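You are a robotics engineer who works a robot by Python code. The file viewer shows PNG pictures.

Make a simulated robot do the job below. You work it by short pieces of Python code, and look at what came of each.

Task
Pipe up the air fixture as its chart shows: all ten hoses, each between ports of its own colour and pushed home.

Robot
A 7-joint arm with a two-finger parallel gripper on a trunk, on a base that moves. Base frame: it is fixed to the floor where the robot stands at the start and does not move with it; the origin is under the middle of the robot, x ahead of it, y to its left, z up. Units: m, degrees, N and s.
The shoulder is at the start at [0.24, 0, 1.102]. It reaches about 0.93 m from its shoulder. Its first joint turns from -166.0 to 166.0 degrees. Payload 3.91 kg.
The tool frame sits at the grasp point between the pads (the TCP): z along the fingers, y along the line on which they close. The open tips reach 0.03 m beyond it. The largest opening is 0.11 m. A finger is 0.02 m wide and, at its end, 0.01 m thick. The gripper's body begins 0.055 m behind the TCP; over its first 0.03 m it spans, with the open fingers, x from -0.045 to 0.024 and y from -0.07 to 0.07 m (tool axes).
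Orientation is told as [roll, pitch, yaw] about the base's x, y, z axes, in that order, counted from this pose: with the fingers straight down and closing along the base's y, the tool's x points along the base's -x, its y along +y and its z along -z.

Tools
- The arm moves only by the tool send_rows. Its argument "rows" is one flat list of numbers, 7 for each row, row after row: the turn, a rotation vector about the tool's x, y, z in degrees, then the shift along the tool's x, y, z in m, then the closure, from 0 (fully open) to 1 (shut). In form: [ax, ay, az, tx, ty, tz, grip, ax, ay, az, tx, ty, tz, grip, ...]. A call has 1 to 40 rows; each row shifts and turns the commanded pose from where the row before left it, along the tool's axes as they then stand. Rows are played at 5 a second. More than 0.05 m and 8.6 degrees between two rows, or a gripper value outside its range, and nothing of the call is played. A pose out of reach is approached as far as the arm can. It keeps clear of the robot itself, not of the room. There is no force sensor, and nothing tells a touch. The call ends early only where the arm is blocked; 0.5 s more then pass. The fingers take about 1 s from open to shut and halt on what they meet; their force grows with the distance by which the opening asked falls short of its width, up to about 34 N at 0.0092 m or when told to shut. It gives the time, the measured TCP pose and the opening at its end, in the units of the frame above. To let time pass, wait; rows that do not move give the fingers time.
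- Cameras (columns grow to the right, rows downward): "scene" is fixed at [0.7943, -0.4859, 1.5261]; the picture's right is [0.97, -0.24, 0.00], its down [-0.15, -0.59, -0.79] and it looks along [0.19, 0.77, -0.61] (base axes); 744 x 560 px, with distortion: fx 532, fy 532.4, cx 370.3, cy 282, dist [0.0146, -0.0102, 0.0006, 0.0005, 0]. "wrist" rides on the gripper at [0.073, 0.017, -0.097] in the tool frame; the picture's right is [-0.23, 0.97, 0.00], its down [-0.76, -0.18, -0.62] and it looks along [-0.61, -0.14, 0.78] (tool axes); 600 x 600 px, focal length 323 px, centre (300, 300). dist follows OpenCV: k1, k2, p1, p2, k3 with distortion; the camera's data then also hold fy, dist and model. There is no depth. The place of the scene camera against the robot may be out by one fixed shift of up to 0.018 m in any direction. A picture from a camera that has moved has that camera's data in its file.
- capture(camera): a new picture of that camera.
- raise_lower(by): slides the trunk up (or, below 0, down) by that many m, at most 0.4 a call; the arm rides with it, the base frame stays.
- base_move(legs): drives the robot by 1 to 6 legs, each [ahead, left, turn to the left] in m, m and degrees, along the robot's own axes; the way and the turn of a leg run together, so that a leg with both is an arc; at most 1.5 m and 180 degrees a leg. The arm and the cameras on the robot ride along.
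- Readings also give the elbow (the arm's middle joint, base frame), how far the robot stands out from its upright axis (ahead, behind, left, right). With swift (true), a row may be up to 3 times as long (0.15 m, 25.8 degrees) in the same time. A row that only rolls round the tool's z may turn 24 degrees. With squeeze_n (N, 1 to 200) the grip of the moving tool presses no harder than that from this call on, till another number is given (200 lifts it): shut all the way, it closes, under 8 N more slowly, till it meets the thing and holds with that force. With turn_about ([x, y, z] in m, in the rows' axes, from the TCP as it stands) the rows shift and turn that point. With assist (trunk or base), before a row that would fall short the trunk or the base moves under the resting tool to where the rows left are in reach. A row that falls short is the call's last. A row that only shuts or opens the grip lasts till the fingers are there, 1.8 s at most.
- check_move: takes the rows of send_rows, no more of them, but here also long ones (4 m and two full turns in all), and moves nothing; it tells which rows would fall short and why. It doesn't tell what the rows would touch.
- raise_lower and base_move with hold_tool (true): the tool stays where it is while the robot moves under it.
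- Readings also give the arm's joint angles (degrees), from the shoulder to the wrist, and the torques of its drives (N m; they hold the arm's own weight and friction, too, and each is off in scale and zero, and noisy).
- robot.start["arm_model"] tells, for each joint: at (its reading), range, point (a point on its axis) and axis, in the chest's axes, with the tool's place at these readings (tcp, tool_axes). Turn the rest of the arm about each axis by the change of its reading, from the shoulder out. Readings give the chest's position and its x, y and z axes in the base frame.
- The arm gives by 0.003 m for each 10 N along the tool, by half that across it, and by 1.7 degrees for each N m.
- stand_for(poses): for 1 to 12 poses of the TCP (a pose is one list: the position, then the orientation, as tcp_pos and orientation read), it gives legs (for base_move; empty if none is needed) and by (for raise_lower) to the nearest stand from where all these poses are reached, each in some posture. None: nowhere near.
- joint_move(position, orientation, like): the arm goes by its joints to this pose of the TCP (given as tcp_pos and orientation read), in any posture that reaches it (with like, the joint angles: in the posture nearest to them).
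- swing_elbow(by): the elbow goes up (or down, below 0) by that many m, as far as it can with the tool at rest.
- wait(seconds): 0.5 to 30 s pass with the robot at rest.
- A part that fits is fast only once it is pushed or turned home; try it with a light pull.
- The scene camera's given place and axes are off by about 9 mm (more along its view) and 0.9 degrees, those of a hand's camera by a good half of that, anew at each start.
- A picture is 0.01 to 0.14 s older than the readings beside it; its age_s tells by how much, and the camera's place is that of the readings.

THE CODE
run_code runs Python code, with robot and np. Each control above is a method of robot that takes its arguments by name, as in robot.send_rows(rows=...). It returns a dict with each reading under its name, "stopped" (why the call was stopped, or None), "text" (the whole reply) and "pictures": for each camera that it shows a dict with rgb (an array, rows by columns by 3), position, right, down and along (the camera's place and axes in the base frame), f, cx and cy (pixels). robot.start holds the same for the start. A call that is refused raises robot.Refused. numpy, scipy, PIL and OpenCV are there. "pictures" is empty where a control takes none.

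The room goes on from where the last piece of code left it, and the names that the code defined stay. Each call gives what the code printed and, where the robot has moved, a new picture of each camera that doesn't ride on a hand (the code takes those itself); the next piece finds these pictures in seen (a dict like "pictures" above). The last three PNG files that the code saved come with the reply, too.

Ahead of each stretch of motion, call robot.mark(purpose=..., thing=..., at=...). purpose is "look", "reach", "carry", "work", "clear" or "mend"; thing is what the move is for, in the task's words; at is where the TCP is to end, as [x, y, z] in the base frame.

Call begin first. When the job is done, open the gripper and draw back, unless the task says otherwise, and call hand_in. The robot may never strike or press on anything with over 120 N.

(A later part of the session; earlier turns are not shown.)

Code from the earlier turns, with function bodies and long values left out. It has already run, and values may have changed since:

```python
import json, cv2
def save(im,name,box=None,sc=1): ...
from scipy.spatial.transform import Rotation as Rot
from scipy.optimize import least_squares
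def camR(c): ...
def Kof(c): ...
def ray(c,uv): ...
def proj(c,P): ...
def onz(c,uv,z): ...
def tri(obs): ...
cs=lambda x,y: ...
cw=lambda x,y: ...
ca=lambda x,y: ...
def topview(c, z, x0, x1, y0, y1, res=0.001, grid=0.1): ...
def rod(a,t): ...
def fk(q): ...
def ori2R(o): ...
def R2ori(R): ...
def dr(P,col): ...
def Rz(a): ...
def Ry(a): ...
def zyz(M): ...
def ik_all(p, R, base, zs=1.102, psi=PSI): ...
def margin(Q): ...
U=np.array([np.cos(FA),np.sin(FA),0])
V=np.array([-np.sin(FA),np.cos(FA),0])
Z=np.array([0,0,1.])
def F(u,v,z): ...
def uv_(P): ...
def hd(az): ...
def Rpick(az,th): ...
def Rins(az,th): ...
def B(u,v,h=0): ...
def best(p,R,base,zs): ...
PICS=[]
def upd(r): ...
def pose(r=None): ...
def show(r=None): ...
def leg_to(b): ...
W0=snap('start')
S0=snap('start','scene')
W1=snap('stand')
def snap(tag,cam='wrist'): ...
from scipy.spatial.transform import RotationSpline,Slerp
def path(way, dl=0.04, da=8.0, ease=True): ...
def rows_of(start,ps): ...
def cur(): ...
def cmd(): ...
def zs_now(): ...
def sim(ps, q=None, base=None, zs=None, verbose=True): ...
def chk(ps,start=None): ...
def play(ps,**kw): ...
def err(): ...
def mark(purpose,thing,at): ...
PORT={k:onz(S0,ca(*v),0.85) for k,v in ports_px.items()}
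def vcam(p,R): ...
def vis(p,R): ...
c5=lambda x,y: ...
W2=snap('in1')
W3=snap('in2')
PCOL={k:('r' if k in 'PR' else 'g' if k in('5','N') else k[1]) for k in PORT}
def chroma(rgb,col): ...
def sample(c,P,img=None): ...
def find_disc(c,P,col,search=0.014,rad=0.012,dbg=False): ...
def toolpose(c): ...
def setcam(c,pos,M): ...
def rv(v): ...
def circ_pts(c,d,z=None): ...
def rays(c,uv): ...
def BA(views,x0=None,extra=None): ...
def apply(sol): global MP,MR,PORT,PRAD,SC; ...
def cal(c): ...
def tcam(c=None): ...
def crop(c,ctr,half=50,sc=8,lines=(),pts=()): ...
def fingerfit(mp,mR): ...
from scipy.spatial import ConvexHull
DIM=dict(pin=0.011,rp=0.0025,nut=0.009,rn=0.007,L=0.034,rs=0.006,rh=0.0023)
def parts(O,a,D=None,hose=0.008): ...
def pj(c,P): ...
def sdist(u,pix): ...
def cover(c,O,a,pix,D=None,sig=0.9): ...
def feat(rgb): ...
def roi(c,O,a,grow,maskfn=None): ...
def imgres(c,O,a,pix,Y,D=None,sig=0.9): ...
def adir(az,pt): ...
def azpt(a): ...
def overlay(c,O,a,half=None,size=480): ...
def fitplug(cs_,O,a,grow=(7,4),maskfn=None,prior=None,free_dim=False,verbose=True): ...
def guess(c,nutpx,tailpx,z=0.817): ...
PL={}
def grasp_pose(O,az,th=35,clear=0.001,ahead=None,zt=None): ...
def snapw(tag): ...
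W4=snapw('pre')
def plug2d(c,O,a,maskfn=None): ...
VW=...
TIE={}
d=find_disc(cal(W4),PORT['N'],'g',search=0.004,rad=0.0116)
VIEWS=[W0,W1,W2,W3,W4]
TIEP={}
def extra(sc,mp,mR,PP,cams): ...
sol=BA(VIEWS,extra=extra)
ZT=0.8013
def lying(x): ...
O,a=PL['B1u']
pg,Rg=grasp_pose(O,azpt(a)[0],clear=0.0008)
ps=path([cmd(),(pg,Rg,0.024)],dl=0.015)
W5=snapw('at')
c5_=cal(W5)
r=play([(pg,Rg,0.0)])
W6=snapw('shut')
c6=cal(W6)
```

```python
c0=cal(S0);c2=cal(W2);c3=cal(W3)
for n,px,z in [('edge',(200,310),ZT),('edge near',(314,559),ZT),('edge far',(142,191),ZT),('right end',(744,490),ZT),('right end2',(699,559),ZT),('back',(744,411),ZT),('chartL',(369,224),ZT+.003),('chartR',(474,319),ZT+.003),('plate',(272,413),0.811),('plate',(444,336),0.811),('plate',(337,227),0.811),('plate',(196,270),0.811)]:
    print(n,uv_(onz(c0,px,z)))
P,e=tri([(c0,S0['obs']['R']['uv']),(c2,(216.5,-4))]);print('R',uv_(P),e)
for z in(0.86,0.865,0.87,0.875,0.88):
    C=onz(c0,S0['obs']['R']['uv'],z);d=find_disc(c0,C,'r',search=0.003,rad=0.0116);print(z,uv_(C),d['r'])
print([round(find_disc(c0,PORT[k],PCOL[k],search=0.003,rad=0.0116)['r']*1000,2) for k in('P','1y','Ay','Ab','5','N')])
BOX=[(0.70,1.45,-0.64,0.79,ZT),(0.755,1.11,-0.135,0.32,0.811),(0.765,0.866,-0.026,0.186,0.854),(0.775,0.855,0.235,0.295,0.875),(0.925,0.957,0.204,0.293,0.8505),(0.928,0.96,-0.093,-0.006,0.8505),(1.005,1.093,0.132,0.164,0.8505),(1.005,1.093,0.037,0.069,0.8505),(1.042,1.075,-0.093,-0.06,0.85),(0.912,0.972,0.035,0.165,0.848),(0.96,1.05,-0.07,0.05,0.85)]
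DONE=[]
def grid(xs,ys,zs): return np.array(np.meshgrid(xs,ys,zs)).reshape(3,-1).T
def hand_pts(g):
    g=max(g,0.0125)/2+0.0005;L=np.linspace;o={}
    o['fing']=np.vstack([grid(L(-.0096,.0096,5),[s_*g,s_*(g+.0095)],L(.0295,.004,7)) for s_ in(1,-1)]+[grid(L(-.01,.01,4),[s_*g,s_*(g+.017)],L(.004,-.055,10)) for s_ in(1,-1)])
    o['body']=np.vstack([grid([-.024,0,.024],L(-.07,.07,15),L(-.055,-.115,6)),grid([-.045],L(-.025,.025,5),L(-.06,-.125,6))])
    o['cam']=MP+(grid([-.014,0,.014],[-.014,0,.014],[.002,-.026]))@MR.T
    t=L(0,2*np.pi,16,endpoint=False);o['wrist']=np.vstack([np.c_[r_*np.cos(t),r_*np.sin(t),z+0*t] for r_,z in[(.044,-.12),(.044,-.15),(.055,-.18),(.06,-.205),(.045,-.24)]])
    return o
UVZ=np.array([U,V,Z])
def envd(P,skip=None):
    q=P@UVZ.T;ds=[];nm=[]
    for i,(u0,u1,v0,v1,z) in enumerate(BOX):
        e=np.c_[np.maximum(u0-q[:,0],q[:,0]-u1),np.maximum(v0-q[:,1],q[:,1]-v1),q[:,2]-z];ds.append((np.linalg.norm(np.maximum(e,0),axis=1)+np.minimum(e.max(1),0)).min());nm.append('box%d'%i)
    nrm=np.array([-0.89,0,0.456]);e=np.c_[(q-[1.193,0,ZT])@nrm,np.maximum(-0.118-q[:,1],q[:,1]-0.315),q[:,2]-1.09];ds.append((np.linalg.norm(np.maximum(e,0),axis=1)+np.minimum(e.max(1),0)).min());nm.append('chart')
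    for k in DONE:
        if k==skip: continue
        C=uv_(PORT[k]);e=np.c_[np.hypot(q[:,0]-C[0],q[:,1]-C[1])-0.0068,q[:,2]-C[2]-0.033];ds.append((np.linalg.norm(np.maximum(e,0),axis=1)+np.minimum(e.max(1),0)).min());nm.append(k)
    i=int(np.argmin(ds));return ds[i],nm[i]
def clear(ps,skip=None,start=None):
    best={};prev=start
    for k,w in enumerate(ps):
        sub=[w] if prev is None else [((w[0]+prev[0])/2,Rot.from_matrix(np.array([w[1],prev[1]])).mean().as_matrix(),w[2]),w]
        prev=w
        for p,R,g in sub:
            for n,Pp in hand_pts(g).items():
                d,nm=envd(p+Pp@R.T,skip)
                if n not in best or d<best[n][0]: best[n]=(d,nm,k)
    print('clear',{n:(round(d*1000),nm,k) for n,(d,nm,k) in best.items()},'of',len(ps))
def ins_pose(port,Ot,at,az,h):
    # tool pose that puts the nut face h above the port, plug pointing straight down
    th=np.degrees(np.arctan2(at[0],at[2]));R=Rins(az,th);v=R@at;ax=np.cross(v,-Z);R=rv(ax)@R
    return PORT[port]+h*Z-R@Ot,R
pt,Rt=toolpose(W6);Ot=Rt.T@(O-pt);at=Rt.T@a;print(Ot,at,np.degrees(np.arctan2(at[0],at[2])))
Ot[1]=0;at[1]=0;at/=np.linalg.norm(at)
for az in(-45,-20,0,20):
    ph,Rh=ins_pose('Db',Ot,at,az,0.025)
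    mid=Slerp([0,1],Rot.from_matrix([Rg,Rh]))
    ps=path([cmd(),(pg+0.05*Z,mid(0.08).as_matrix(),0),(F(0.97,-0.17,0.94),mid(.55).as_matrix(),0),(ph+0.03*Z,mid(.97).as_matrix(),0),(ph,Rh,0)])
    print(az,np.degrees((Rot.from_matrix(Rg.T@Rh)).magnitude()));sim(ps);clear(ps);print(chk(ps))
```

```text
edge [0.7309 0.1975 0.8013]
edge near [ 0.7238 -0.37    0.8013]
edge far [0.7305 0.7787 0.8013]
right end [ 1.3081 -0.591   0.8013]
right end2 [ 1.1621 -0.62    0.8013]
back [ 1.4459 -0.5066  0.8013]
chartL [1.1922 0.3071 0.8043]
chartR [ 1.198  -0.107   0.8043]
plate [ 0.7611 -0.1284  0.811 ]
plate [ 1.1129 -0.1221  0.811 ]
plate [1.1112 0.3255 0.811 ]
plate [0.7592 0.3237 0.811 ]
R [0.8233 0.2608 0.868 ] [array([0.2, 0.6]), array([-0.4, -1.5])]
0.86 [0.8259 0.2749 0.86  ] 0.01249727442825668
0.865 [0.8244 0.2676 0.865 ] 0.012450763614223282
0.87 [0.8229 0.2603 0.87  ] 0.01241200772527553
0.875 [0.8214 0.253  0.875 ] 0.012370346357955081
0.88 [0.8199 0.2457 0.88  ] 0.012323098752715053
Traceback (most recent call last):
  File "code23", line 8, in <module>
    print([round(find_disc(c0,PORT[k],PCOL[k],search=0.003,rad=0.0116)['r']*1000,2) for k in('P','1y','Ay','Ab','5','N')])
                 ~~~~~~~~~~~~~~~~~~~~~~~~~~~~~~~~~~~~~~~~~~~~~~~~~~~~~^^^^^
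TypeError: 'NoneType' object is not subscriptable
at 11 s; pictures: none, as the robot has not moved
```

```python
PORT['R']=P.copy()
BOX=[(0.72,1.45,-0.64,0.79,ZT),(0.757,1.115,-0.13,0.327,0.811),(0.765,0.866,-0.026,0.186,0.854),(0.775,0.85,0.235,0.29,0.87),(0.925,0.957,0.204,0.293,0.8505),(0.928,0.96,-0.093,-0.006,0.8505),(1.005,1.093,0.132,0.164,0.8505),(1.005,1.093,0.037,0.069,0.8505),(1.042,1.075,-0.093,-0.06,0.85),(0.912,0.972,0.035,0.165,0.848),(0.96,1.05,-0.07,0.05,0.845)]
DONE=[]
def grid(xs,ys,zs): return np.array(np.meshgrid(xs,ys,zs)).reshape(3,-1).T
def hand_pts(g):
    g=max(g,0.0125)/2+0.0005;L=np.linspace;o={}
    o['fing']=np.vstack([grid(L(-.0096,.0096,5),[s_*g,s_*(g+.0095)],L(.0295,.004,7)) for s_ in(1,-1)]+[grid(L(-.01,.01,4),[s_*g,s_*(g+.017)],L(.004,-.055,10)) for s_ in(1,-1)])
    o['body']=np.vstack([grid([-.024,0,.024],L(-.07,.07,15),L(-.055,-.115,6)),grid([-.045],L(-.025,.025,5),L(-.06,-.125,6))])
    o['cam']=MP+(grid([-.014,0,.014],[-.014,0,.014],[.002,-.026]))@MR.T
    t=L(0,2*np.pi,16,endpoint=False);o['wrist']=np.vstack([np.c_[r_*np.cos(t),r_*np.sin(t),z+0*t] for r_,z in[(.044,-.12),(.044,-.15),(.055,-.18),(.06,-.205),(.045,-.24)]])
    return o
UVZ=np.array([U,V,Z])
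def envd(P,skip=None):
    q=P@UVZ.T;ds=[];nm=[]
    for i,(u0,u1,v0,v1,z) in enumerate(BOX):
        e=np.c_[np.maximum(u0-q[:,0],q[:,0]-u1),np.maximum(v0-q[:,1],q[:,1]-v1),q[:,2]-z];ds.append((np.linalg.norm(np.maximum(e,0),axis=1)+np.minimum(e.max(1),0)).min());nm.append('box%d'%i)
    nrm=np.array([-0.89,0,0.456]);e=np.c_[(q-[1.193,0,ZT])@nrm,np.maximum(-0.118-q[:,1],q[:,1]-0.315),q[:,2]-1.09];ds.append((np.linalg.norm(np.maximum(e,0),axis=1)+np.minimum(e.max(1),0)).min());nm.append('chart')
    for k in DONE:
        if k==skip: continue
        C=uv_(PORT[k]);e=np.c_[np.hypot(q[:,0]-C[0],q[:,1]-C[1])-0.0068,q[:,2]-C[2]-0.033];ds.append((np.linalg.norm(np.maximum(e,0),axis=1)+np.minimum(e.max(1),0)).min());nm.append(k)
    i=int(np.argmin(ds));return ds[i],nm[i]
def clear(ps,skip=None,start=None):
    best={};prev=start
    for k,w in enumerate(ps):
        sub=[w] if prev is None else [((w[0]+prev[0])/2,Rot.from_matrix(np.array([w[1],prev[1]])).mean().as_matrix(),w[2]),w]
        prev=w
        for p,R,g in sub:
            for n,Pp in hand_pts(g).items():
                d,nm=envd(p+Pp@R.T,skip)
                if n not in best or d<best[n][0]: best[n]=(d,nm,k)
    print('clear',{n:(round(d*1000),nm,k) for n,(d,nm,k) in best.items()},'of',len(ps))
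def ins_pose(port,Ot,at,az,h):
    th=np.degrees(np.arctan2(at[0],at[2]));R=Rins(az,th);v=R@at;ax=np.cross(v,-Z);R=rv(ax)@R
    return PORT[port]+h*Z-R@Ot,R
pt,Rt=toolpose(W6);Ot=Rt.T@(O-pt);at=Rt.T@a;print(Ot,at,np.degrees(np.arctan2(at[0],at[2])))
Ot[1]=0;at[1]=0;at/=np.linalg.norm(at)
for az in(-45,-20,0,20):
    ph,Rh=ins_pose('Db',Ot,at,az,0.025)
    mid=Slerp([0,1],Rot.from_matrix([Rg,Rh]))
    ps=path([cmd(),(pg+0.05*Z,mid(0.08).as_matrix(),0),(F(0.97,-0.17,0.94),mid(.55).as_matrix(),0),(ph+0.03*Z,mid(.97).as_matrix(),0),(ph,Rh,0)])
    print(az,np.degrees((Rot.from_matrix(Rg.T@Rh)).magnitude()));sim(ps);clear(ps);print(chk(ps))
```

```text
[ 0.0065 -0.0004  0.039 ] [0.5169 0.0003 0.8561] 31.121717550468286
-45 122.54643859845014
sim ok n 17 q [  43.  113. -103.  138. -104.   88.  -39.] min margin 9 min elbow z 1.13
clear {'fing': (19, 'box0', 0), 'body': (44, 'box0', 0), 'cam': (85, 'box2', 16), 'wrist': (82, 'box0', 0)} of 17
every row is in reach
-20 139.00852211269537
sim ok n 19 q [  51.  119. -104.  145. -114.   72.  -58.] min margin 2 min elbow z 1.12
clear {'fing': (19, 'box0', 0), 'body': (44, 'box0', 0), 'cam': (85, 'box2', 18), 'wrist': (81, 'box0', 0)} of 19
every row is in reach
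0 152.9978435893482
no ik at 19 of 21
clear {'fing': (18, 'box0', 0), 'body': (42, 'box0', 0), 'cam': (90, 'box2', 20), 'wrist': (79, 'box0', 0)} of 21
would fall short: row 19, 20 (row 19: joint 4 at its end (1 is at the shoulder); short by 0.004 m and 3.0 degrees; the last pose is in reach with the trunk moved by -0.1 m; with assist the robot looks for a place from which the rows are in reach)
20 167.4044250370334
no ik at 21 of 23
clear {'fing': (17, 'box0', 0), 'body': (39, 'box0', 0), 'cam': (110, 'box2', 22), 'wrist': (76, 'box0', 0)} of 23
would fall short: row 22 (row 22: joint 4 at its end (1 is at the shoulder); short by 0.006 m and 4.0 degrees; the last pose is in reach with the trunk moved by 0.05 m; with assist the robot looks for a place from which the rows are in reach)
at 11 s; pictures: scene
```

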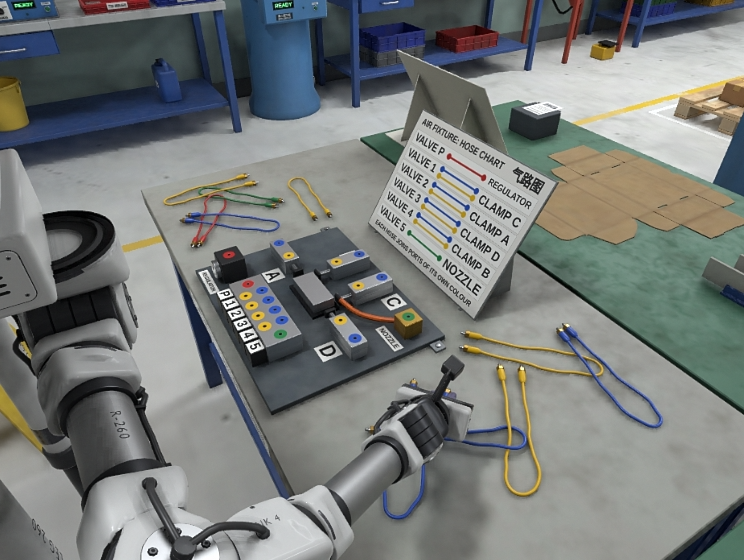

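```python
AZ=-48
ph,Rh=ins_pose('Db',Ot,at,AZ,0.025)
mid=Slerp([0,1],Rot.from_matrix([Rg,Rh]))
ps=path([cmd(),(pg+0.05*Z,mid(0.08).as_matrix(),0),(F(0.97,-0.17,0.935),mid(.55).as_matrix(),0),(ph+0.02*Z,mid(.97).as_matrix(),0),(ph,Rh,0)])
sim(ps);clear(ps)
mark('carry','blue hose to clamp D',ph)
r=play(ps);show();print(err(),r['joint torques'])
W7=snapw('hover');S7=snap('hover','scene');c7=cal(W7)
save(W7['rgb'],'a.png',None,1.5)
p_,R_=toolpose(W7)
save(np.hstack([overlay(c7,p_+R_@Ot,R_@at,half=60,size=720),overlay(cal(S7),p_+R_@Ot,R_@at,half=30,size=720)]),'b.png')
```

```text
sim ok n 17 q [  43.  111. -102.  137. -103.   91.  -37.] min margin 10 min elbow z 1.13
clear {'fing': (19, 'box0', 0), 'body': (44, 'box0', 0), 'cam': (85, 'box2', 16), 'wrist': (81, 'box0', 0)} of 17
t 15.6 uvz [ 0.9338 -0.0675  0.9116] ori [0.1, -31.3, -31.5] gap 0.0124 q [43.0, 110.6, -101.0, 137.6, -103.2, 92.2, -37.1] elbow [ 0.8365 -0.3248  1.222 ] base [0.3413, -0.0253, 16.7] chest z 1.102 stopped None
(array([-0.2901, -0.8663, -0.5046]), array([-0.2036, -0.1781, -0.1712])) [0.6, 17.77, 5.82, -0.94, -0.53, 0.27, 0.03]
at 16 s; pictures: scene, a.png, b.png
```

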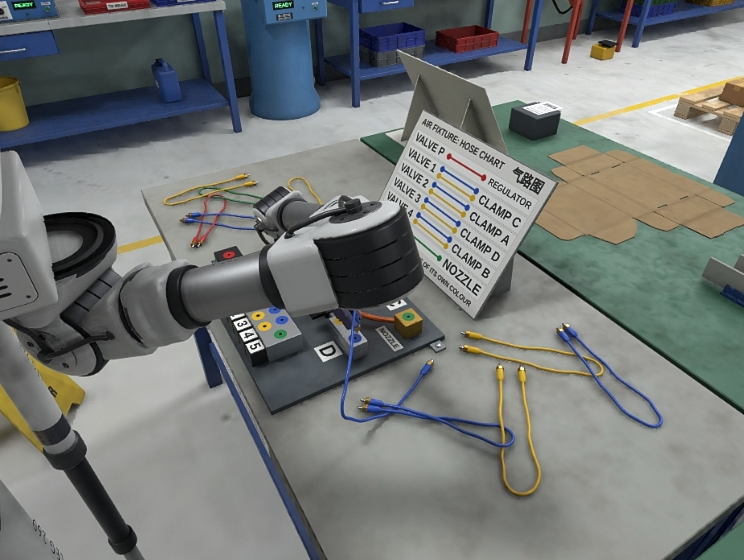

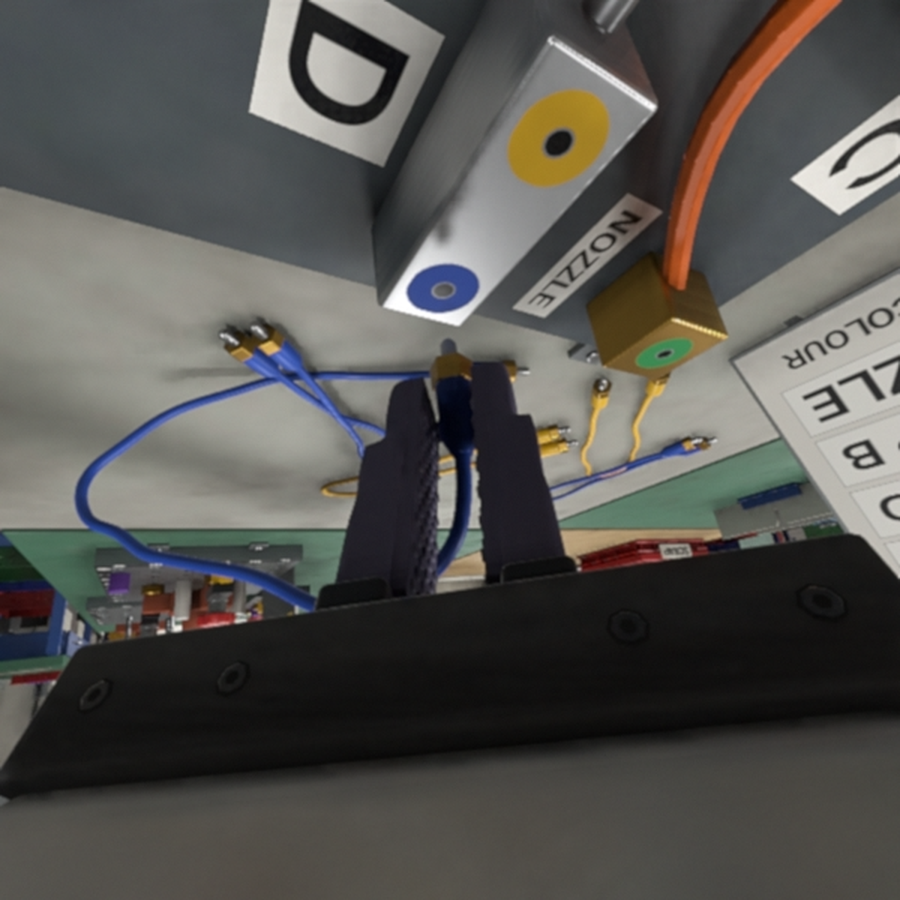

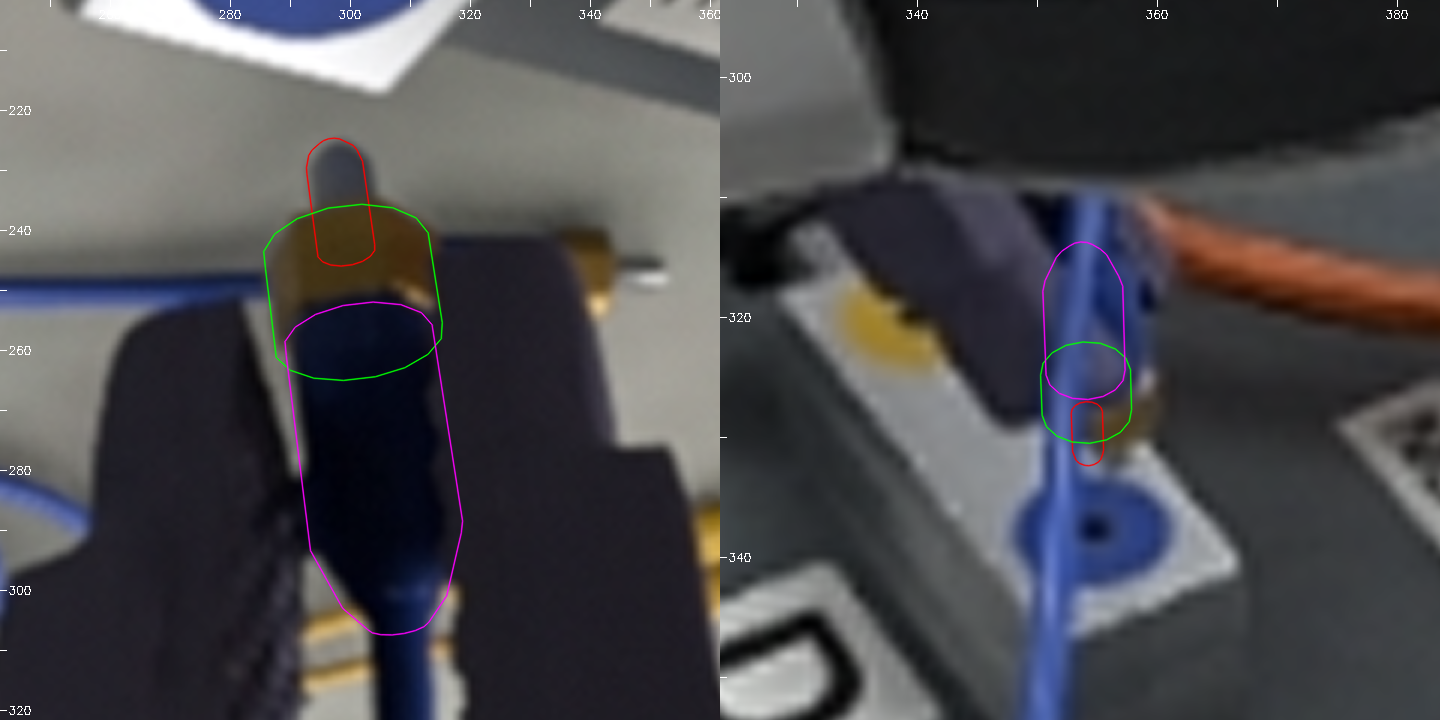

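```python
def addobs(c,keys,search=0.005):
    cc=cal(c);c['obs']={}
    for k in keys:
        d=find_disc(cc,PORT[k],PCOL[k],search=search,rad=0.0116)
        if d and d['rms']<0.0003 and d['n']>45:
            d['ring']=circ_pts(cc,d);c['obs'][k]=d;print(k,'off',(uv_(d['C']-PORT[k])*1000).round(1),'r',round(d['r']*1000,2),d['n'],round(d['rms']*1000,2))
addobs(W7,['Db','Dy','N'])
VIEWS=[W0,W1,W2,W3,W4,W7]
sol=BA(VIEWS,extra=extra);apply(sol);print(fingerfit(MP,MR)[0]);print(sol[6][:,:3]*1000,np.degrees(sol[6][:,3:]))
print(np.mean([P[2] for P in TIEP.values()]))
for k in('1b','4b','1y','Db','Dy','Cb','Ab','N'): print(k,uv_(PORT[k]))
save(crop(S7,(356,325),20,20),'a.png')
```

```text
Db off [-2.2  4.4  0. ] r 11.43 72 0.11
Dy off [-2.1  3.7  0. ] r 11.73 72 0.06
N off [-3.4  3.5  0. ] r 11.73 72 0.07
rms 0.630843117060722
scene [ 2.4188 -3.3578 -5.2188] [-0.3446  0.2728  0.5894] sd [1.9814 1.9628 2.3641]
mount [4.9362 0.0502 1.0308] [-0.1767 -0.0419  0.2707] sd [0.519  0.2803 0.7276] [0.0838 0.0846 0.089 ]
z [0.8519 0.8481 0.87   0.8482] [0.0007 0.0006 0.02   0.0006] rad 0.011673721712615265
[0.0096 0.0294 0.001 ]
[[-0.1126  0.0582 -0.1068]
 [-0.4255  0.5412  0.2504]
 [ 0.1853  0.4941 -0.2595]
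 [-0.2076 -0.5439  0.039 ]
 [ 0.1328 -0.2568 -0.2318]
 [ 0.4252 -0.2612  0.3205]] [[ 0.0098  0.0406  0.011 ]
 [ 0.0813  0.0253 -0.0083]
 [-0.0356  0.0289  0.0452]
 [ 0.0092  0.0069 -0.0257]
 [-0.0197  0.0237 -0.008 ]
 [-0.0112 -0.0144  0.0431]]
0.8057080015376927
1b [0.8462 0.1332 0.8519]
4b [0.8469 0.0312 0.8519]
1y [0.8121 0.1329 0.8519]
Db [ 0.944  -0.0763  0.8481]
Dy [ 0.9436 -0.0202  0.8481]
Cb [1.0781 0.055  0.8481]
Ab [0.9412 0.2797 0.8481]
N [ 1.0592 -0.0755  0.8482]
at 16 s; pictures: a.png
```

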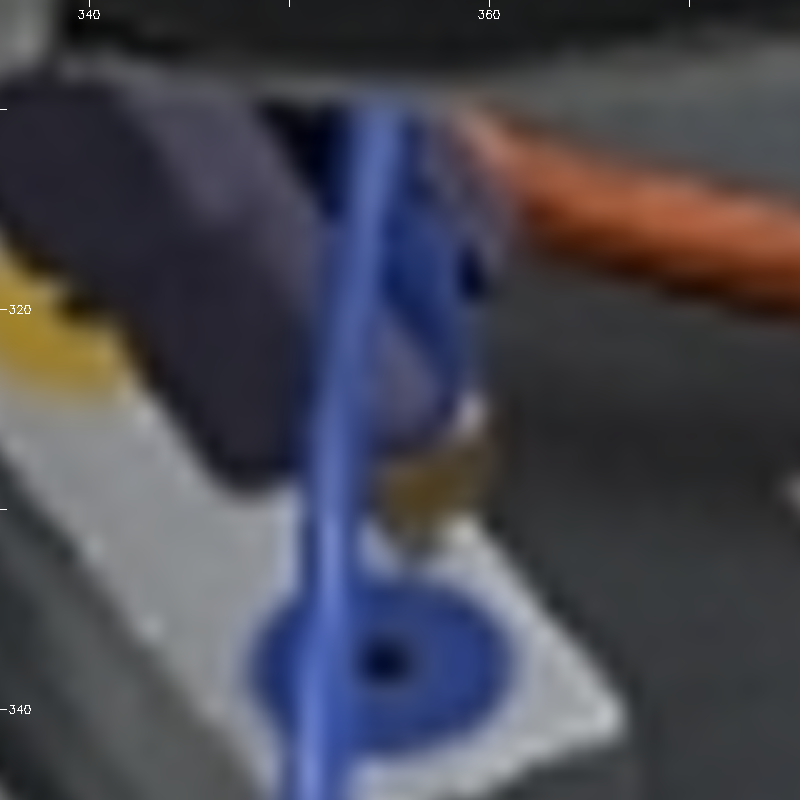

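```python
ZT=0.7995;PORT['R']=tri([(cal(S0),S0['obs']['R']['uv']),(cal(W2),(216.5,-4))])[0]
DIM.update(pin=0.0102,rp=0.0024,nut=0.008,rn=0.0068,L=0.032,rs=0.006)
def lying(x): return np.array([(x[2]-(ZT+0.0066))/0.0002,x[4]/5])
def fmask(c,pix):
    # leave out the fingers and the gripper body
    if c['cam']!='wrist': return np.ones(len(pix),bool)
    ok=pix[:,1]<425-0.125*pix[:,0];tc=tcam(c);g=c['gap']/2+0.001
    for sg in(1,-1):
        Pp=np.vstack([grid([-.0096,.0096],[sg*g,sg*(g+.0095)],[.0294,-.05]),grid([-.0096,.0096],[sg*(g+.017)],[.004,-.05])])
        if sg==-1: Pp=Pp[Pp[:,0]>0]
        ok&=sdist(pj(tc,Pp),pix)>1.5
    return ok
for vs in([W5],[W6],[S0,W1,W4,W5]):
    O,a=fitplug([cal(c) for c in vs],*PL['B1u'],prior=lying,maskfn=fmask)
    pt,Rt=toolpose(W5);print(Rt.T@(O-pt),np.degrees(np.arctan2(*(Rt.T@a)[[0,2]])))
O,a=fitplug([cal(W6)],*PL['B1u'],prior=lying,maskfn=fmask);pt,Rt=toolpose(W6);Ot=Rt.T@(O-pt);at=Rt.T@a;print(Ot,at)
p_,R_=toolpose(W7);c7=cal(W7)
save(np.hstack([overlay(c7,p_+R_@Ot,R_@at,half=60,size=720),overlay(cal(S7),p_+R_@Ot,R_@at,half=20,size=720)]),'b.png')
print(uv_(p_+R_@(Ot+at*0.0102)-PORT['Db'])*1000, uv_(R_@at))
```

```text
O [ 1.0388 -0.2337  0.8062] az,pitch [37.5 -7.8] sd [0.2 0.5 0.2] [0.1 0.6] dims [] shift [2.3 1.4]
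[0.0034 0.0001 0.042 ] 27.173158644911663
O [ 1.0408 -0.2347  0.8064] az,pitch [37.1 -6. ] sd [0.3 0.6 0.2] [0.1 0.7] dims [] shift [ 4.9 -0.3]
[0.004  0.0021 0.0427] 28.993177412286165
O [ 1.0395 -0.233   0.8064] az,pitch [37.2 -5.2] sd [0.2 0.3 0.2] [0.1 0.4] dims [] shift [ 0.5 -0.   0.1  0.2  1.7 -0.2  1.8  0.4]
[0.004  0.     0.0427] 29.759904643626673
O [ 1.0408 -0.2347  0.8064] az,pitch [37.1 -6. ] sd [0.3 0.6 0.2] [0.1 0.7] dims [] shift [ 4.9 -0.3]
[0.0043 0.002  0.0429] [0.4845 0.0027 0.8748]
[ 3.656  -3.4948 15.0732] [ 0.0288 -0.0262 -0.9992]
at 16 s; pictures: b.png
```

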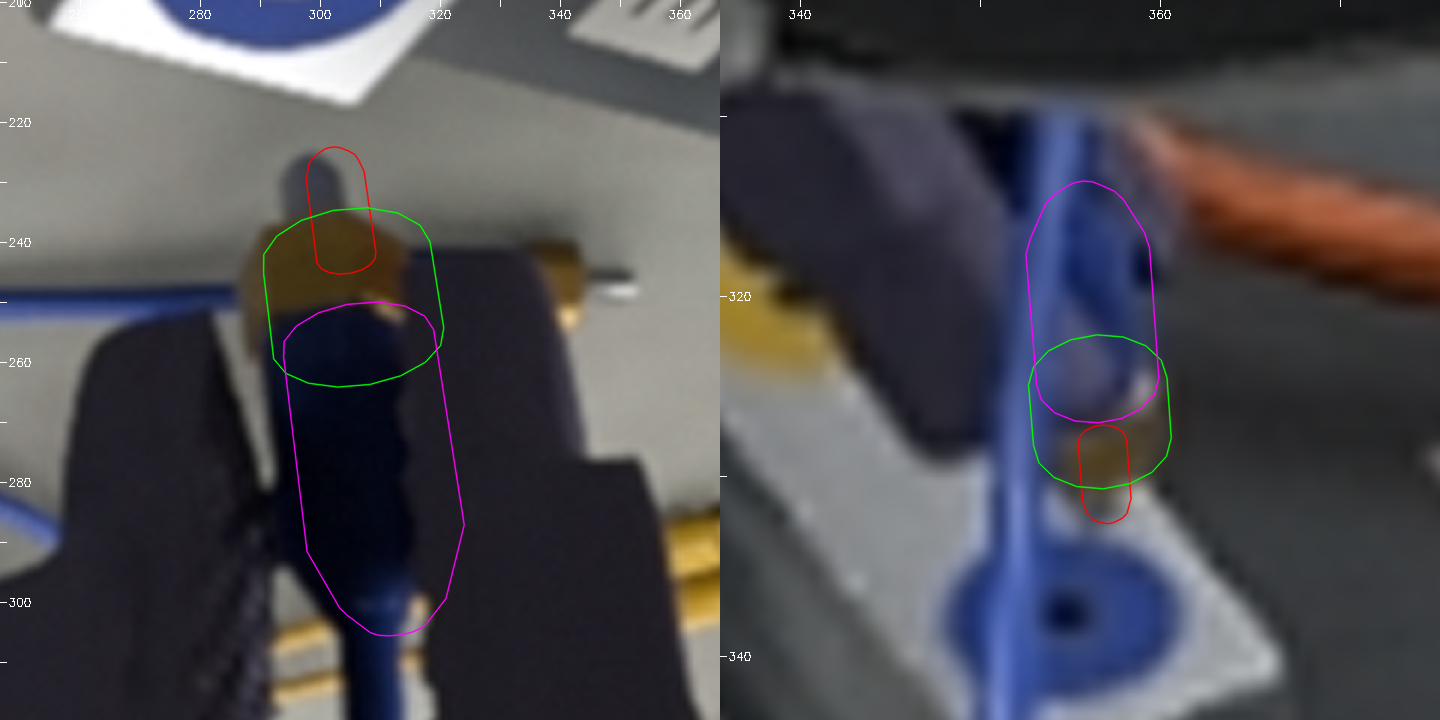

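```python
def GN(res,x,step,it=12):
    x=np.array(x,float);r0=res(x);lam=1e-3
    for k in range(it):
        J=np.array([(res(x+step*e)-res(x-step*e))/2 for e in np.eye(len(x))]).T;H=J.T@J;g=J.T@r0
        for t in range(6):
            d=-np.linalg.solve(H+lam*np.eye(len(x)),g);r1=res(x+d*step)
            if r1@r1<r0@r0: x=x+d*step;r0=r1;lam/=5;break
            lam=max(lam*10,0.1)
        else: break
        if abs(d).max()<0.1: break
    return x,np.sqrt(np.diag(np.linalg.pinv(H)))*step,r0
def fitplug(cs_,O,a,grow=(7,4),maskfn=None,prior=None,verbose=True):
    az,pt=azpt(a);nv=len(cs_) if len(cs_)>1 else 0;x=np.r_[O,az,pt,np.zeros(2*nv)]
    for gr,sig in zip(grow,[3.0,1.6,0.9][-len(grow):]):
        RO=[roi(c,x[:3],adir(*x[3:5]),gr,maskfn) for c in cs_]
        def res(x):
            o=[]
            for j,(c,(pix,Y)) in enumerate(zip(cs_,RO)):
                sh=x[5+2*j:7+2*j] if nv else np.zeros(2);o.append(imgres(c,x[:3],adir(*x[3:5]),pix+sh,Y,None,sig*(0.8 if c['cam']=='scene' else 1))/0.1)
                o.append(sh/(0.0006*c['f']/np.linalg.norm(x[:3]-c['position'])))
            if prior: o.append(prior(x))
            return np.concatenate(o)
        x,sd,r0=GN(res,x,np.r_[[.0001]*3,.3,.5,[.2]*(2*nv)])
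    if verbose: print('O',uv_(x[:3]),'az,pitch',x[3:5].round(1),'sd',(sd[:3]*1000).round(1),sd[3:5].round(1),'shift',x[5:].round(1))
    return x[:3],adir(*x[3:5])
def lying(x): return np.array([(x[2]-(ZT+0.0066))/0.0001,x[4]/5])
for c in(W4,W5,W6):
    O,a=fitplug([cal(c)],*PL['B1u'],prior=lying,maskfn=fmask);pt,Rt=toolpose(c);Ot=Rt.T@(O-pt);at=Rt.T@a;print(Ot,at,np.degrees(np.arctan2(at[0],at[2])))
p_,R_=toolpose(W7);c7=cal(W7)
save(np.hstack([overlay(c7,p_+R_@Ot,R_@at,half=60,size=720),overlay(cal(S7),p_+R_@Ot,R_@at,half=20,size=720)]),'b.png')
print(uv_(p_+R_@(Ot+at*0.0102)-PORT['Db'])*1000, uv_(R_@at))
```

```text
O [ 1.0392 -0.2319  0.8061] az,pitch [37.1 -4. ] sd [0.2 0.2 0.1] [0.3 1.7] shift []
[-0.0077 -0.0006  0.0905] [0.5147 0.0291 0.8569] 30.98935168286839
O [ 1.0394 -0.232   0.8061] az,pitch [37.1 -4.9] sd [0.1 0.1 0.1] [0.2 1. ] shift []
[ 0.0041 -0.0008  0.0432] [0.5013 0.0054 0.8653] 30.083637066451836
O [ 1.04   -0.2323  0.8061] az,pitch [36.8 -3.9] sd [0.1 0.2 0.1] [0.3 1.1] shift []
[ 0.0046 -0.0004  0.0437] [0.516  0.0088 0.8565] 31.068288076551767
[ 1.844  -4.8819 14.2316] [ 0.0089  0.0049 -0.9999]
at 16 s; pictures: b.png
```

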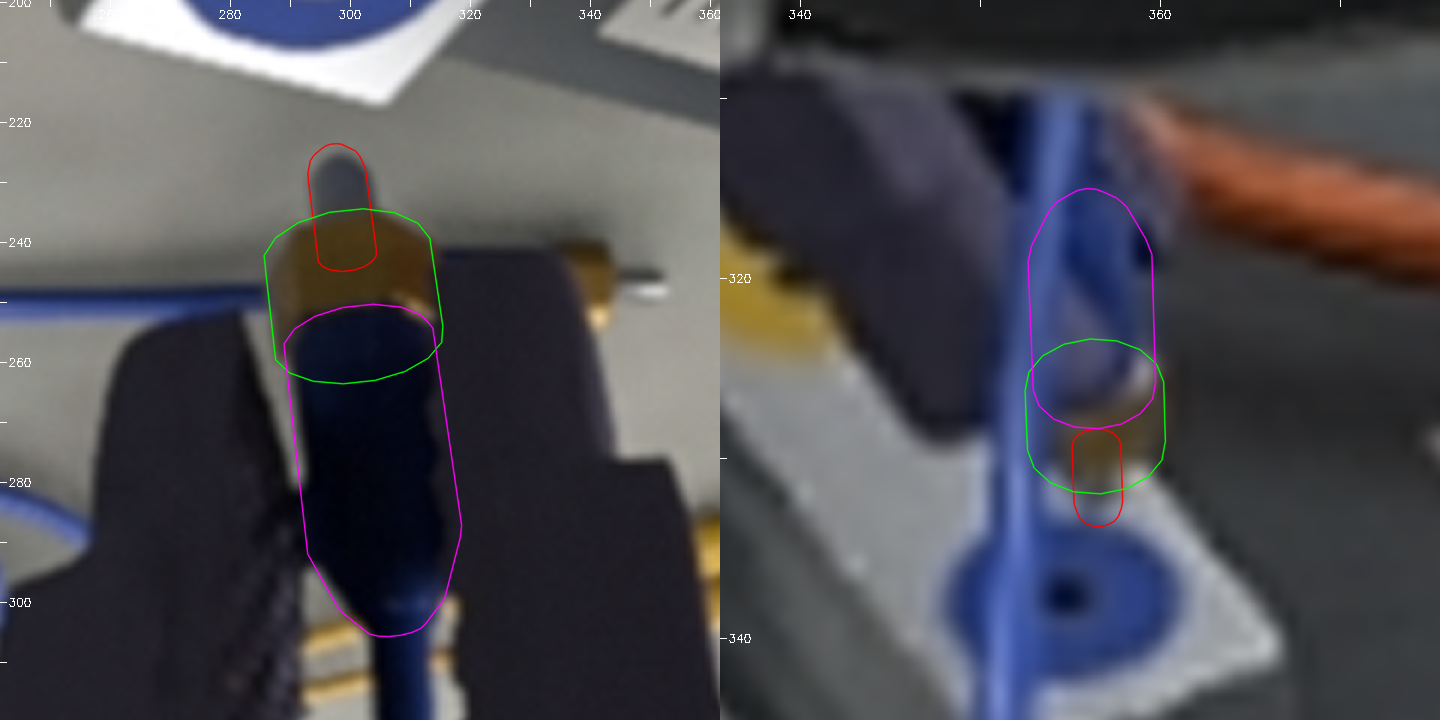

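```python
Ot=np.array([0.0041,-0.0004,0.0432]);at=np.array([np.sin(np.radians(30.5)),0.005,np.cos(np.radians(30.5))]);at/=np.linalg.norm(at);DIM['pin']=0.010
def port_seen(c,k):
    # the port's place as this picture sees it (disc centre on the known height, and the range from its size)
    cc=cal(c);d=find_disc(cc,PORT[k],PCOL[k],search=0.005,rad=0.0117);return d
def tip_off(c,k):
    d=port_seen(c,k);p_,R_=toolpose(c);tip=p_+R_@(Ot+at*DIM['pin'])
    if d is None: print('disc not found');return tip-PORT[k]
    print('disc off',(uv_(d['C']-PORT[k])*1000).round(1),'r',round(d['r']*1000,2),'n',d['n'],'rms',round(d['rms']*1000,2),' tip-disc',(uv_(tip-d['C'])*1000).round(1),'tip-map',(uv_(tip-PORT[k])*1000).round(1))
    return tip-d['C']
def insview(c,k,sc_=None):
    cc=cal(c);p_,R_=toolpose(c);O=p_+R_@Ot;a=R_@at;t=np.linspace(0,2*np.pi,30);L=[]
    for (n,P),col in zip(parts(O,a)[:2],[(255,0,0),(0,255,0)]):
        u=pj(cc,P);h=ConvexHull(u).vertices;L.append((u[np.r_[h,h[0]]],col))
    for rr in(0.003,0.0117): L.append((pj(cc,PORT[k]+rr*np.c_[np.cos(t),np.sin(t),0*t]),(255,255,255)))
    ctr=pj(cc,O+0.008*a);o=[crop(c,ctr,40,8,L),crop(c,ctr,40,8)]
    return np.hstack(o)
o=tip_off(W7,'Db');o=(o+p_+R_@(Ot+at*0.01)-PORT['Db'])/2
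tgt=(cmd()[0]-o+0.002*Z,cmd()[1],0)
mark('carry','blue hose to clamp D',tgt[0])
r=play(path([cmd(),tgt],dl=0.008));show();print(err(),r['joint torques'])
W8=snapw('near');tip_off(W8,'Db');save(insview(W8,'Db'),'a.png')
```

```text
disc off [-0.6  0.7  0. ] r 11.59 n 72 rms 0.12  tip-disc [ 2.5 -5.8 15.1] tip-map [ 1.9 -5.1 15.1]
t 16.6 uvz [ 0.9322 -0.0615  0.8979] ori [0.1, -31.2, -31.6] gap 0.0124 q [40.9, 109.3, -103.2, 137.3, -104.8, 92.1, -35.1] elbow [ 0.8461 -0.3166  1.2157] base [0.3413, -0.0253, 16.7] chest z 1.102 stopped None
(array([ 0.3569, -0.3596, -1.1318]), array([-0.1517, -0.0782, -0.0856])) [-0.48, 16.61, 5.73, -0.39, -0.52, 0.28, 0.14]
disc off [-0.5  0.4  0. ] r 11.6 n 64 rms 0.16  tip-disc [0.6 0.3 1.8] tip-map [0.1 0.7 1.8]
at 17 s; pictures: scene, a.png
```

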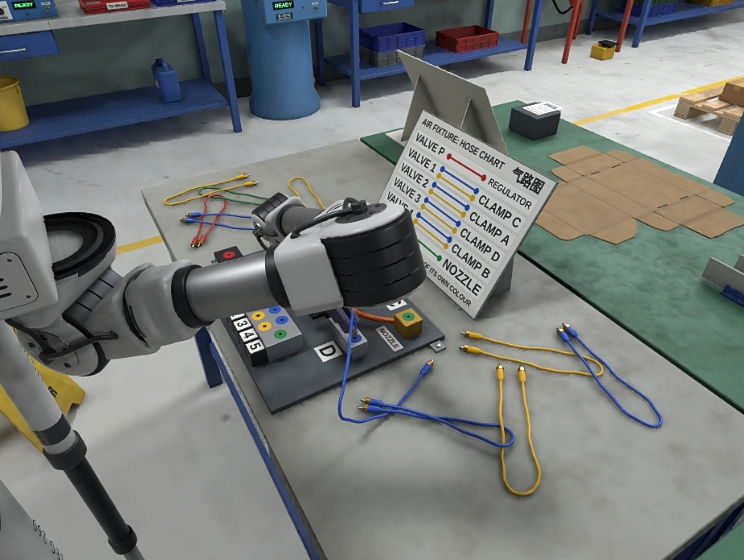

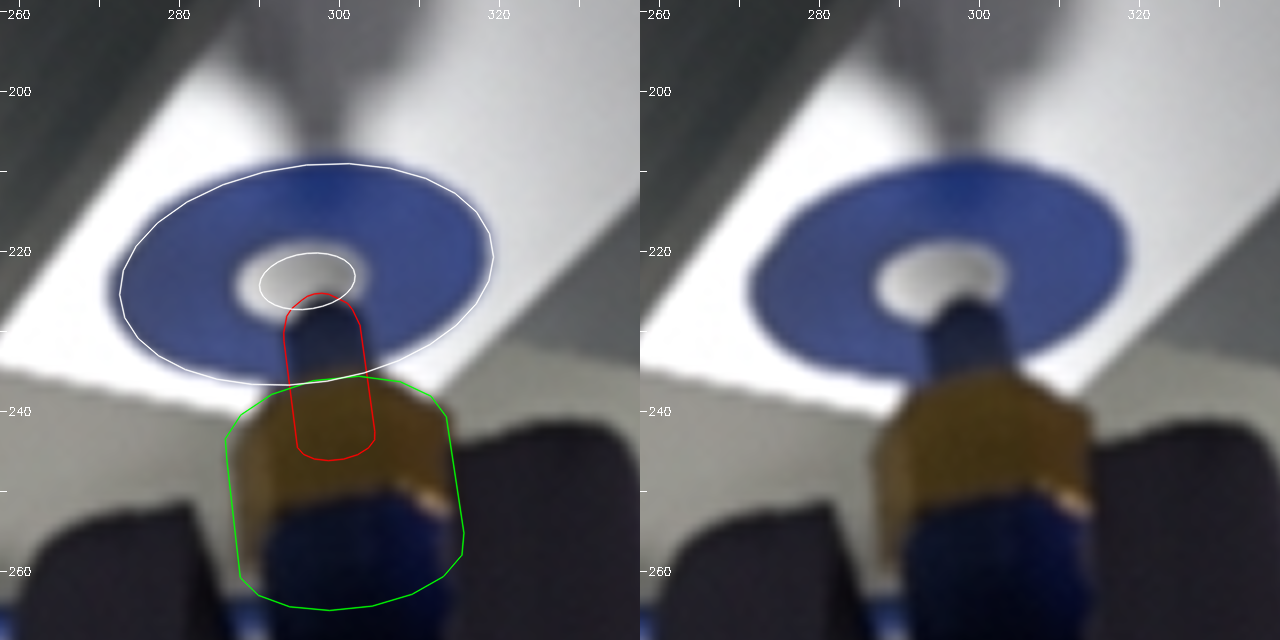

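```python
def jac_force(r,tau0):
    # force on the tool at the plug, from the change of the drive torques (rough)
    q=np.radians(r['joint angles']);p,R,pts,axs=fk(q);C=np.array(r['chest axes']).T;pt=p+R@Ot
    J=np.array([np.cross(axs[i],pt-pts[i]) for i in range(7)]);dt=np.array(r['joint torques'])-tau0;w=1/np.array([.8,1,.6,.6,.12,.12,.1])
    f=np.linalg.lstsq(J*w[:,None],-dt*w,rcond=None)[0];return uv_(C@f).round(1)
tau0=np.array(r['joint torques'])
tgt=(cmd()[0]+F(-0.0006,-0.0004,-0.0065),cmd()[1],0)
mark('work','blue hose into clamp D',tgt[0])
r=play(path([cmd(),tgt],dl=0.0035));show();print(err(),r['joint torques'],jac_force(r,tau0))
W9=snapw('half');tip_off(W9,'Db');save(insview(W9,'Db'),'a.png')
```

```text
t 17.4 uvz [ 0.9306 -0.0621  0.8933] ori [0.2, -31.3, -31.6] gap 0.0124 q [40.7, 109.0, -104.1, 137.4, -105.7, 92.0, -34.6] elbow [ 0.8475 -0.3162  1.2109] base [0.3413, -0.0253, 16.7] chest z 1.1021 stopped None
(array([-0.6675, -0.5265,  0.7682]), array([-0.2518, -0.1781, -0.0858])) [-0.87, 15.23, 5.02, -0.44, -0.4, -0.09, 0.13] [-0.4 -0.3  3.2]
disc not found
at 17 s; pictures: scene, a.png
```

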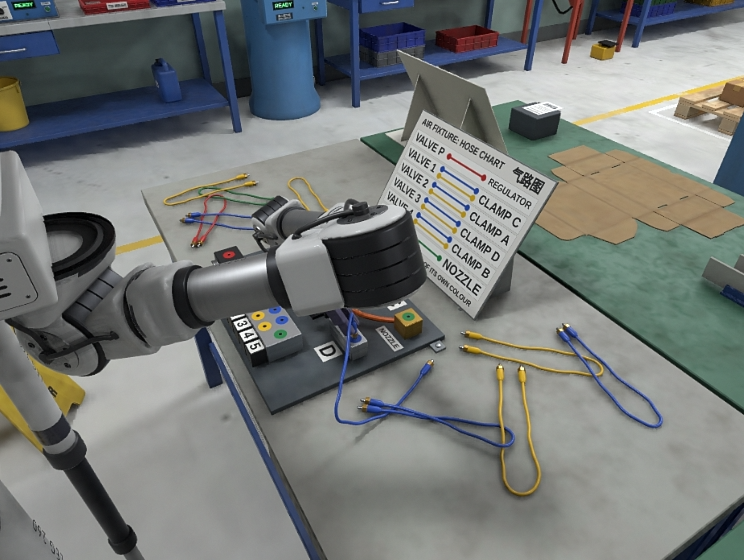

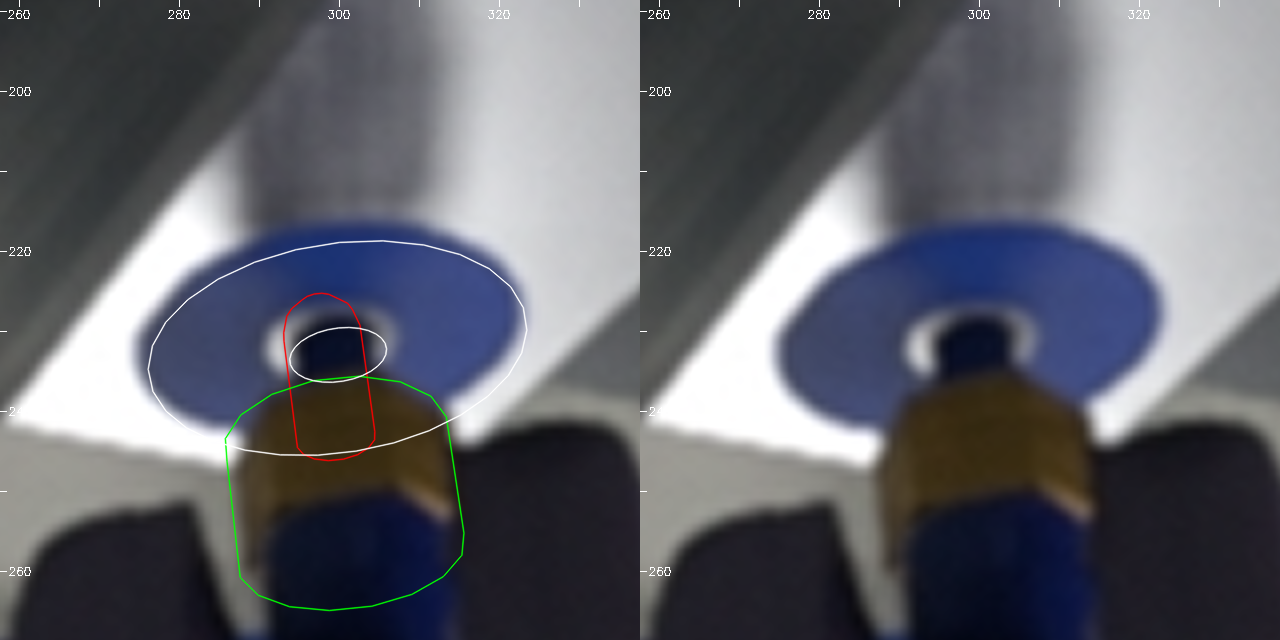

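```python
tgt=(cmd()[0]+F(0,0,-0.0085),cmd()[1],0)
mark('work','blue hose into clamp D',tgt[0])
r=play(path([cmd(),tgt],dl=0.0035));show();print(err(),r['joint torques'],jac_force(r,tau0))
W10=snapw('home');W10['cmd']=None;p_,R_=toolpose(W10);print('nut-port',uv_(p_+R_@Ot-PORT['Db'])*1000);save(insview(W10,'Db'),'a.png')
```

```text
t 18.6 uvz [ 0.9314 -0.0622  0.8885] ori [0.3, -31.7, -31.8] gap 0.0124 q [40.1, 108.6, -105.2, 137.3, -106.7, 92.1, -33.9] elbow [ 0.8483 -0.3146  1.2089] base [0.3413, -0.0253, 16.7] chest z 1.1021 stopped None
(array([ 0.1284, -0.6551,  4.4682]), array([-0.2479, -0.5785,  0.0838])) [0.06, 12.84, 3.92, 0.02, 0.06, -0.78, 0.05] [-0.2 -0.5  9.1]
nut-port [ 0.1082 -0.6724  2.5563]
at 19 s; pictures: scene, a.png
```

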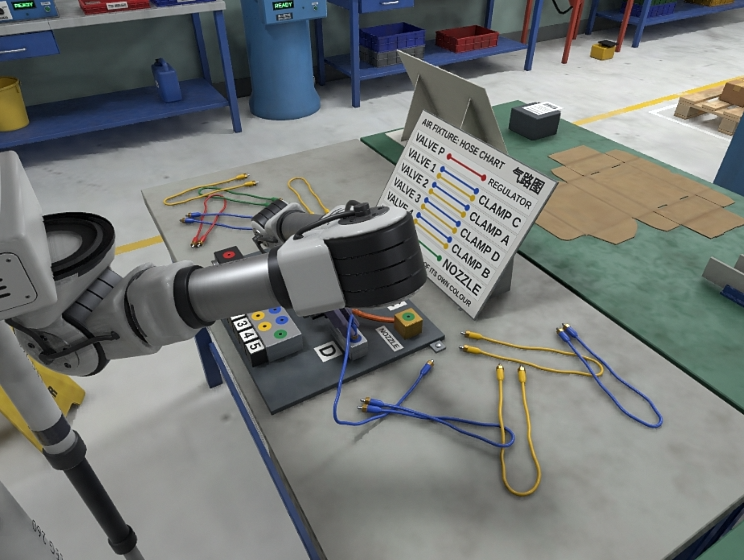

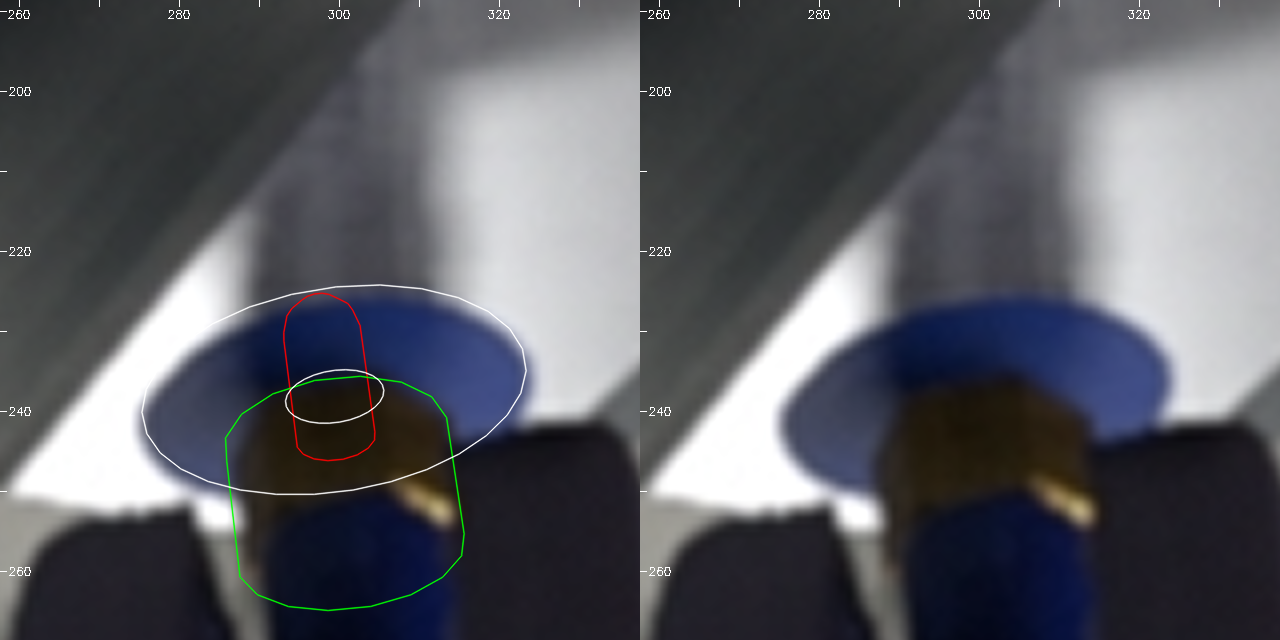

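```python
def seat(c,k):
    # gap between nut and port from the disc's place in the picture, with the plug taken as centred in the port
    tc=tcam(c);ch=chroma(c['rgb'],PCOL[k]);e1=np.cross(at,[0,1,0]);e1/=np.linalg.norm(e1);e2=np.cross(at,e1)
    if e1@(MP-Ot)<0: e1=-e1
    an=np.radians(np.linspace(-75,75,31));best=[]
    for h in np.arange(-0.004,0.012,0.0001):
        dirs=np.outer(np.cos(an),e1)+np.outer(np.sin(an),e2);C=Ot+at*h
        sm=lambda r_:cv2.remap(ch,*[np.float32(x[None]) for x in pj(tc,C+dirs*r_).T],cv2.INTER_LINEAR).mean()
        best.append((sm(0.0107)-sm(0.0127),h))
    return round(max(best)[1]*1000,1)
print(seat(W9,'Db'),seat(W10,'Db'))
tgt=(cmd()[0]+F(0,0,-0.005),cmd()[1],0)
r=play(path([cmd(),tgt],dl=0.003));show();print(err(),r['joint torques'],jac_force(r,tau0))
W11=snapw('home');W11['cmd']=None;p_,R_=toolpose(W11);print('nut-port',uv_(p_+R_@Ot-PORT['Db'])*1000,seat(W11,'Db'));save(insview(W11,'Db'),'a.png')
```

```text
7.0 1.9
t 19.3 uvz [ 0.9308 -0.0616  0.8859] ori [0.4, -32.0, -32.0] gap 0.0124 q [39.7, 108.4, -105.9, 137.3, -107.5, 92.2, -33.4] elbow [ 0.8514 -0.3127  1.2028] base [0.3413, -0.0253, 16.7] chest z 1.1005 stopped None
(array([-0.4312, -0.0747,  6.8682]), array([-0.243 , -0.8792,  0.2526])) [-1.57, 10.58, 3.06, 0.66, 0.48, -1.34, 0.1] [ 1.  -1.6 12.2]
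nut-port [-0.4879 -0.0553 -0.6775] -1.0
at 19 s; pictures: scene, a.png
```

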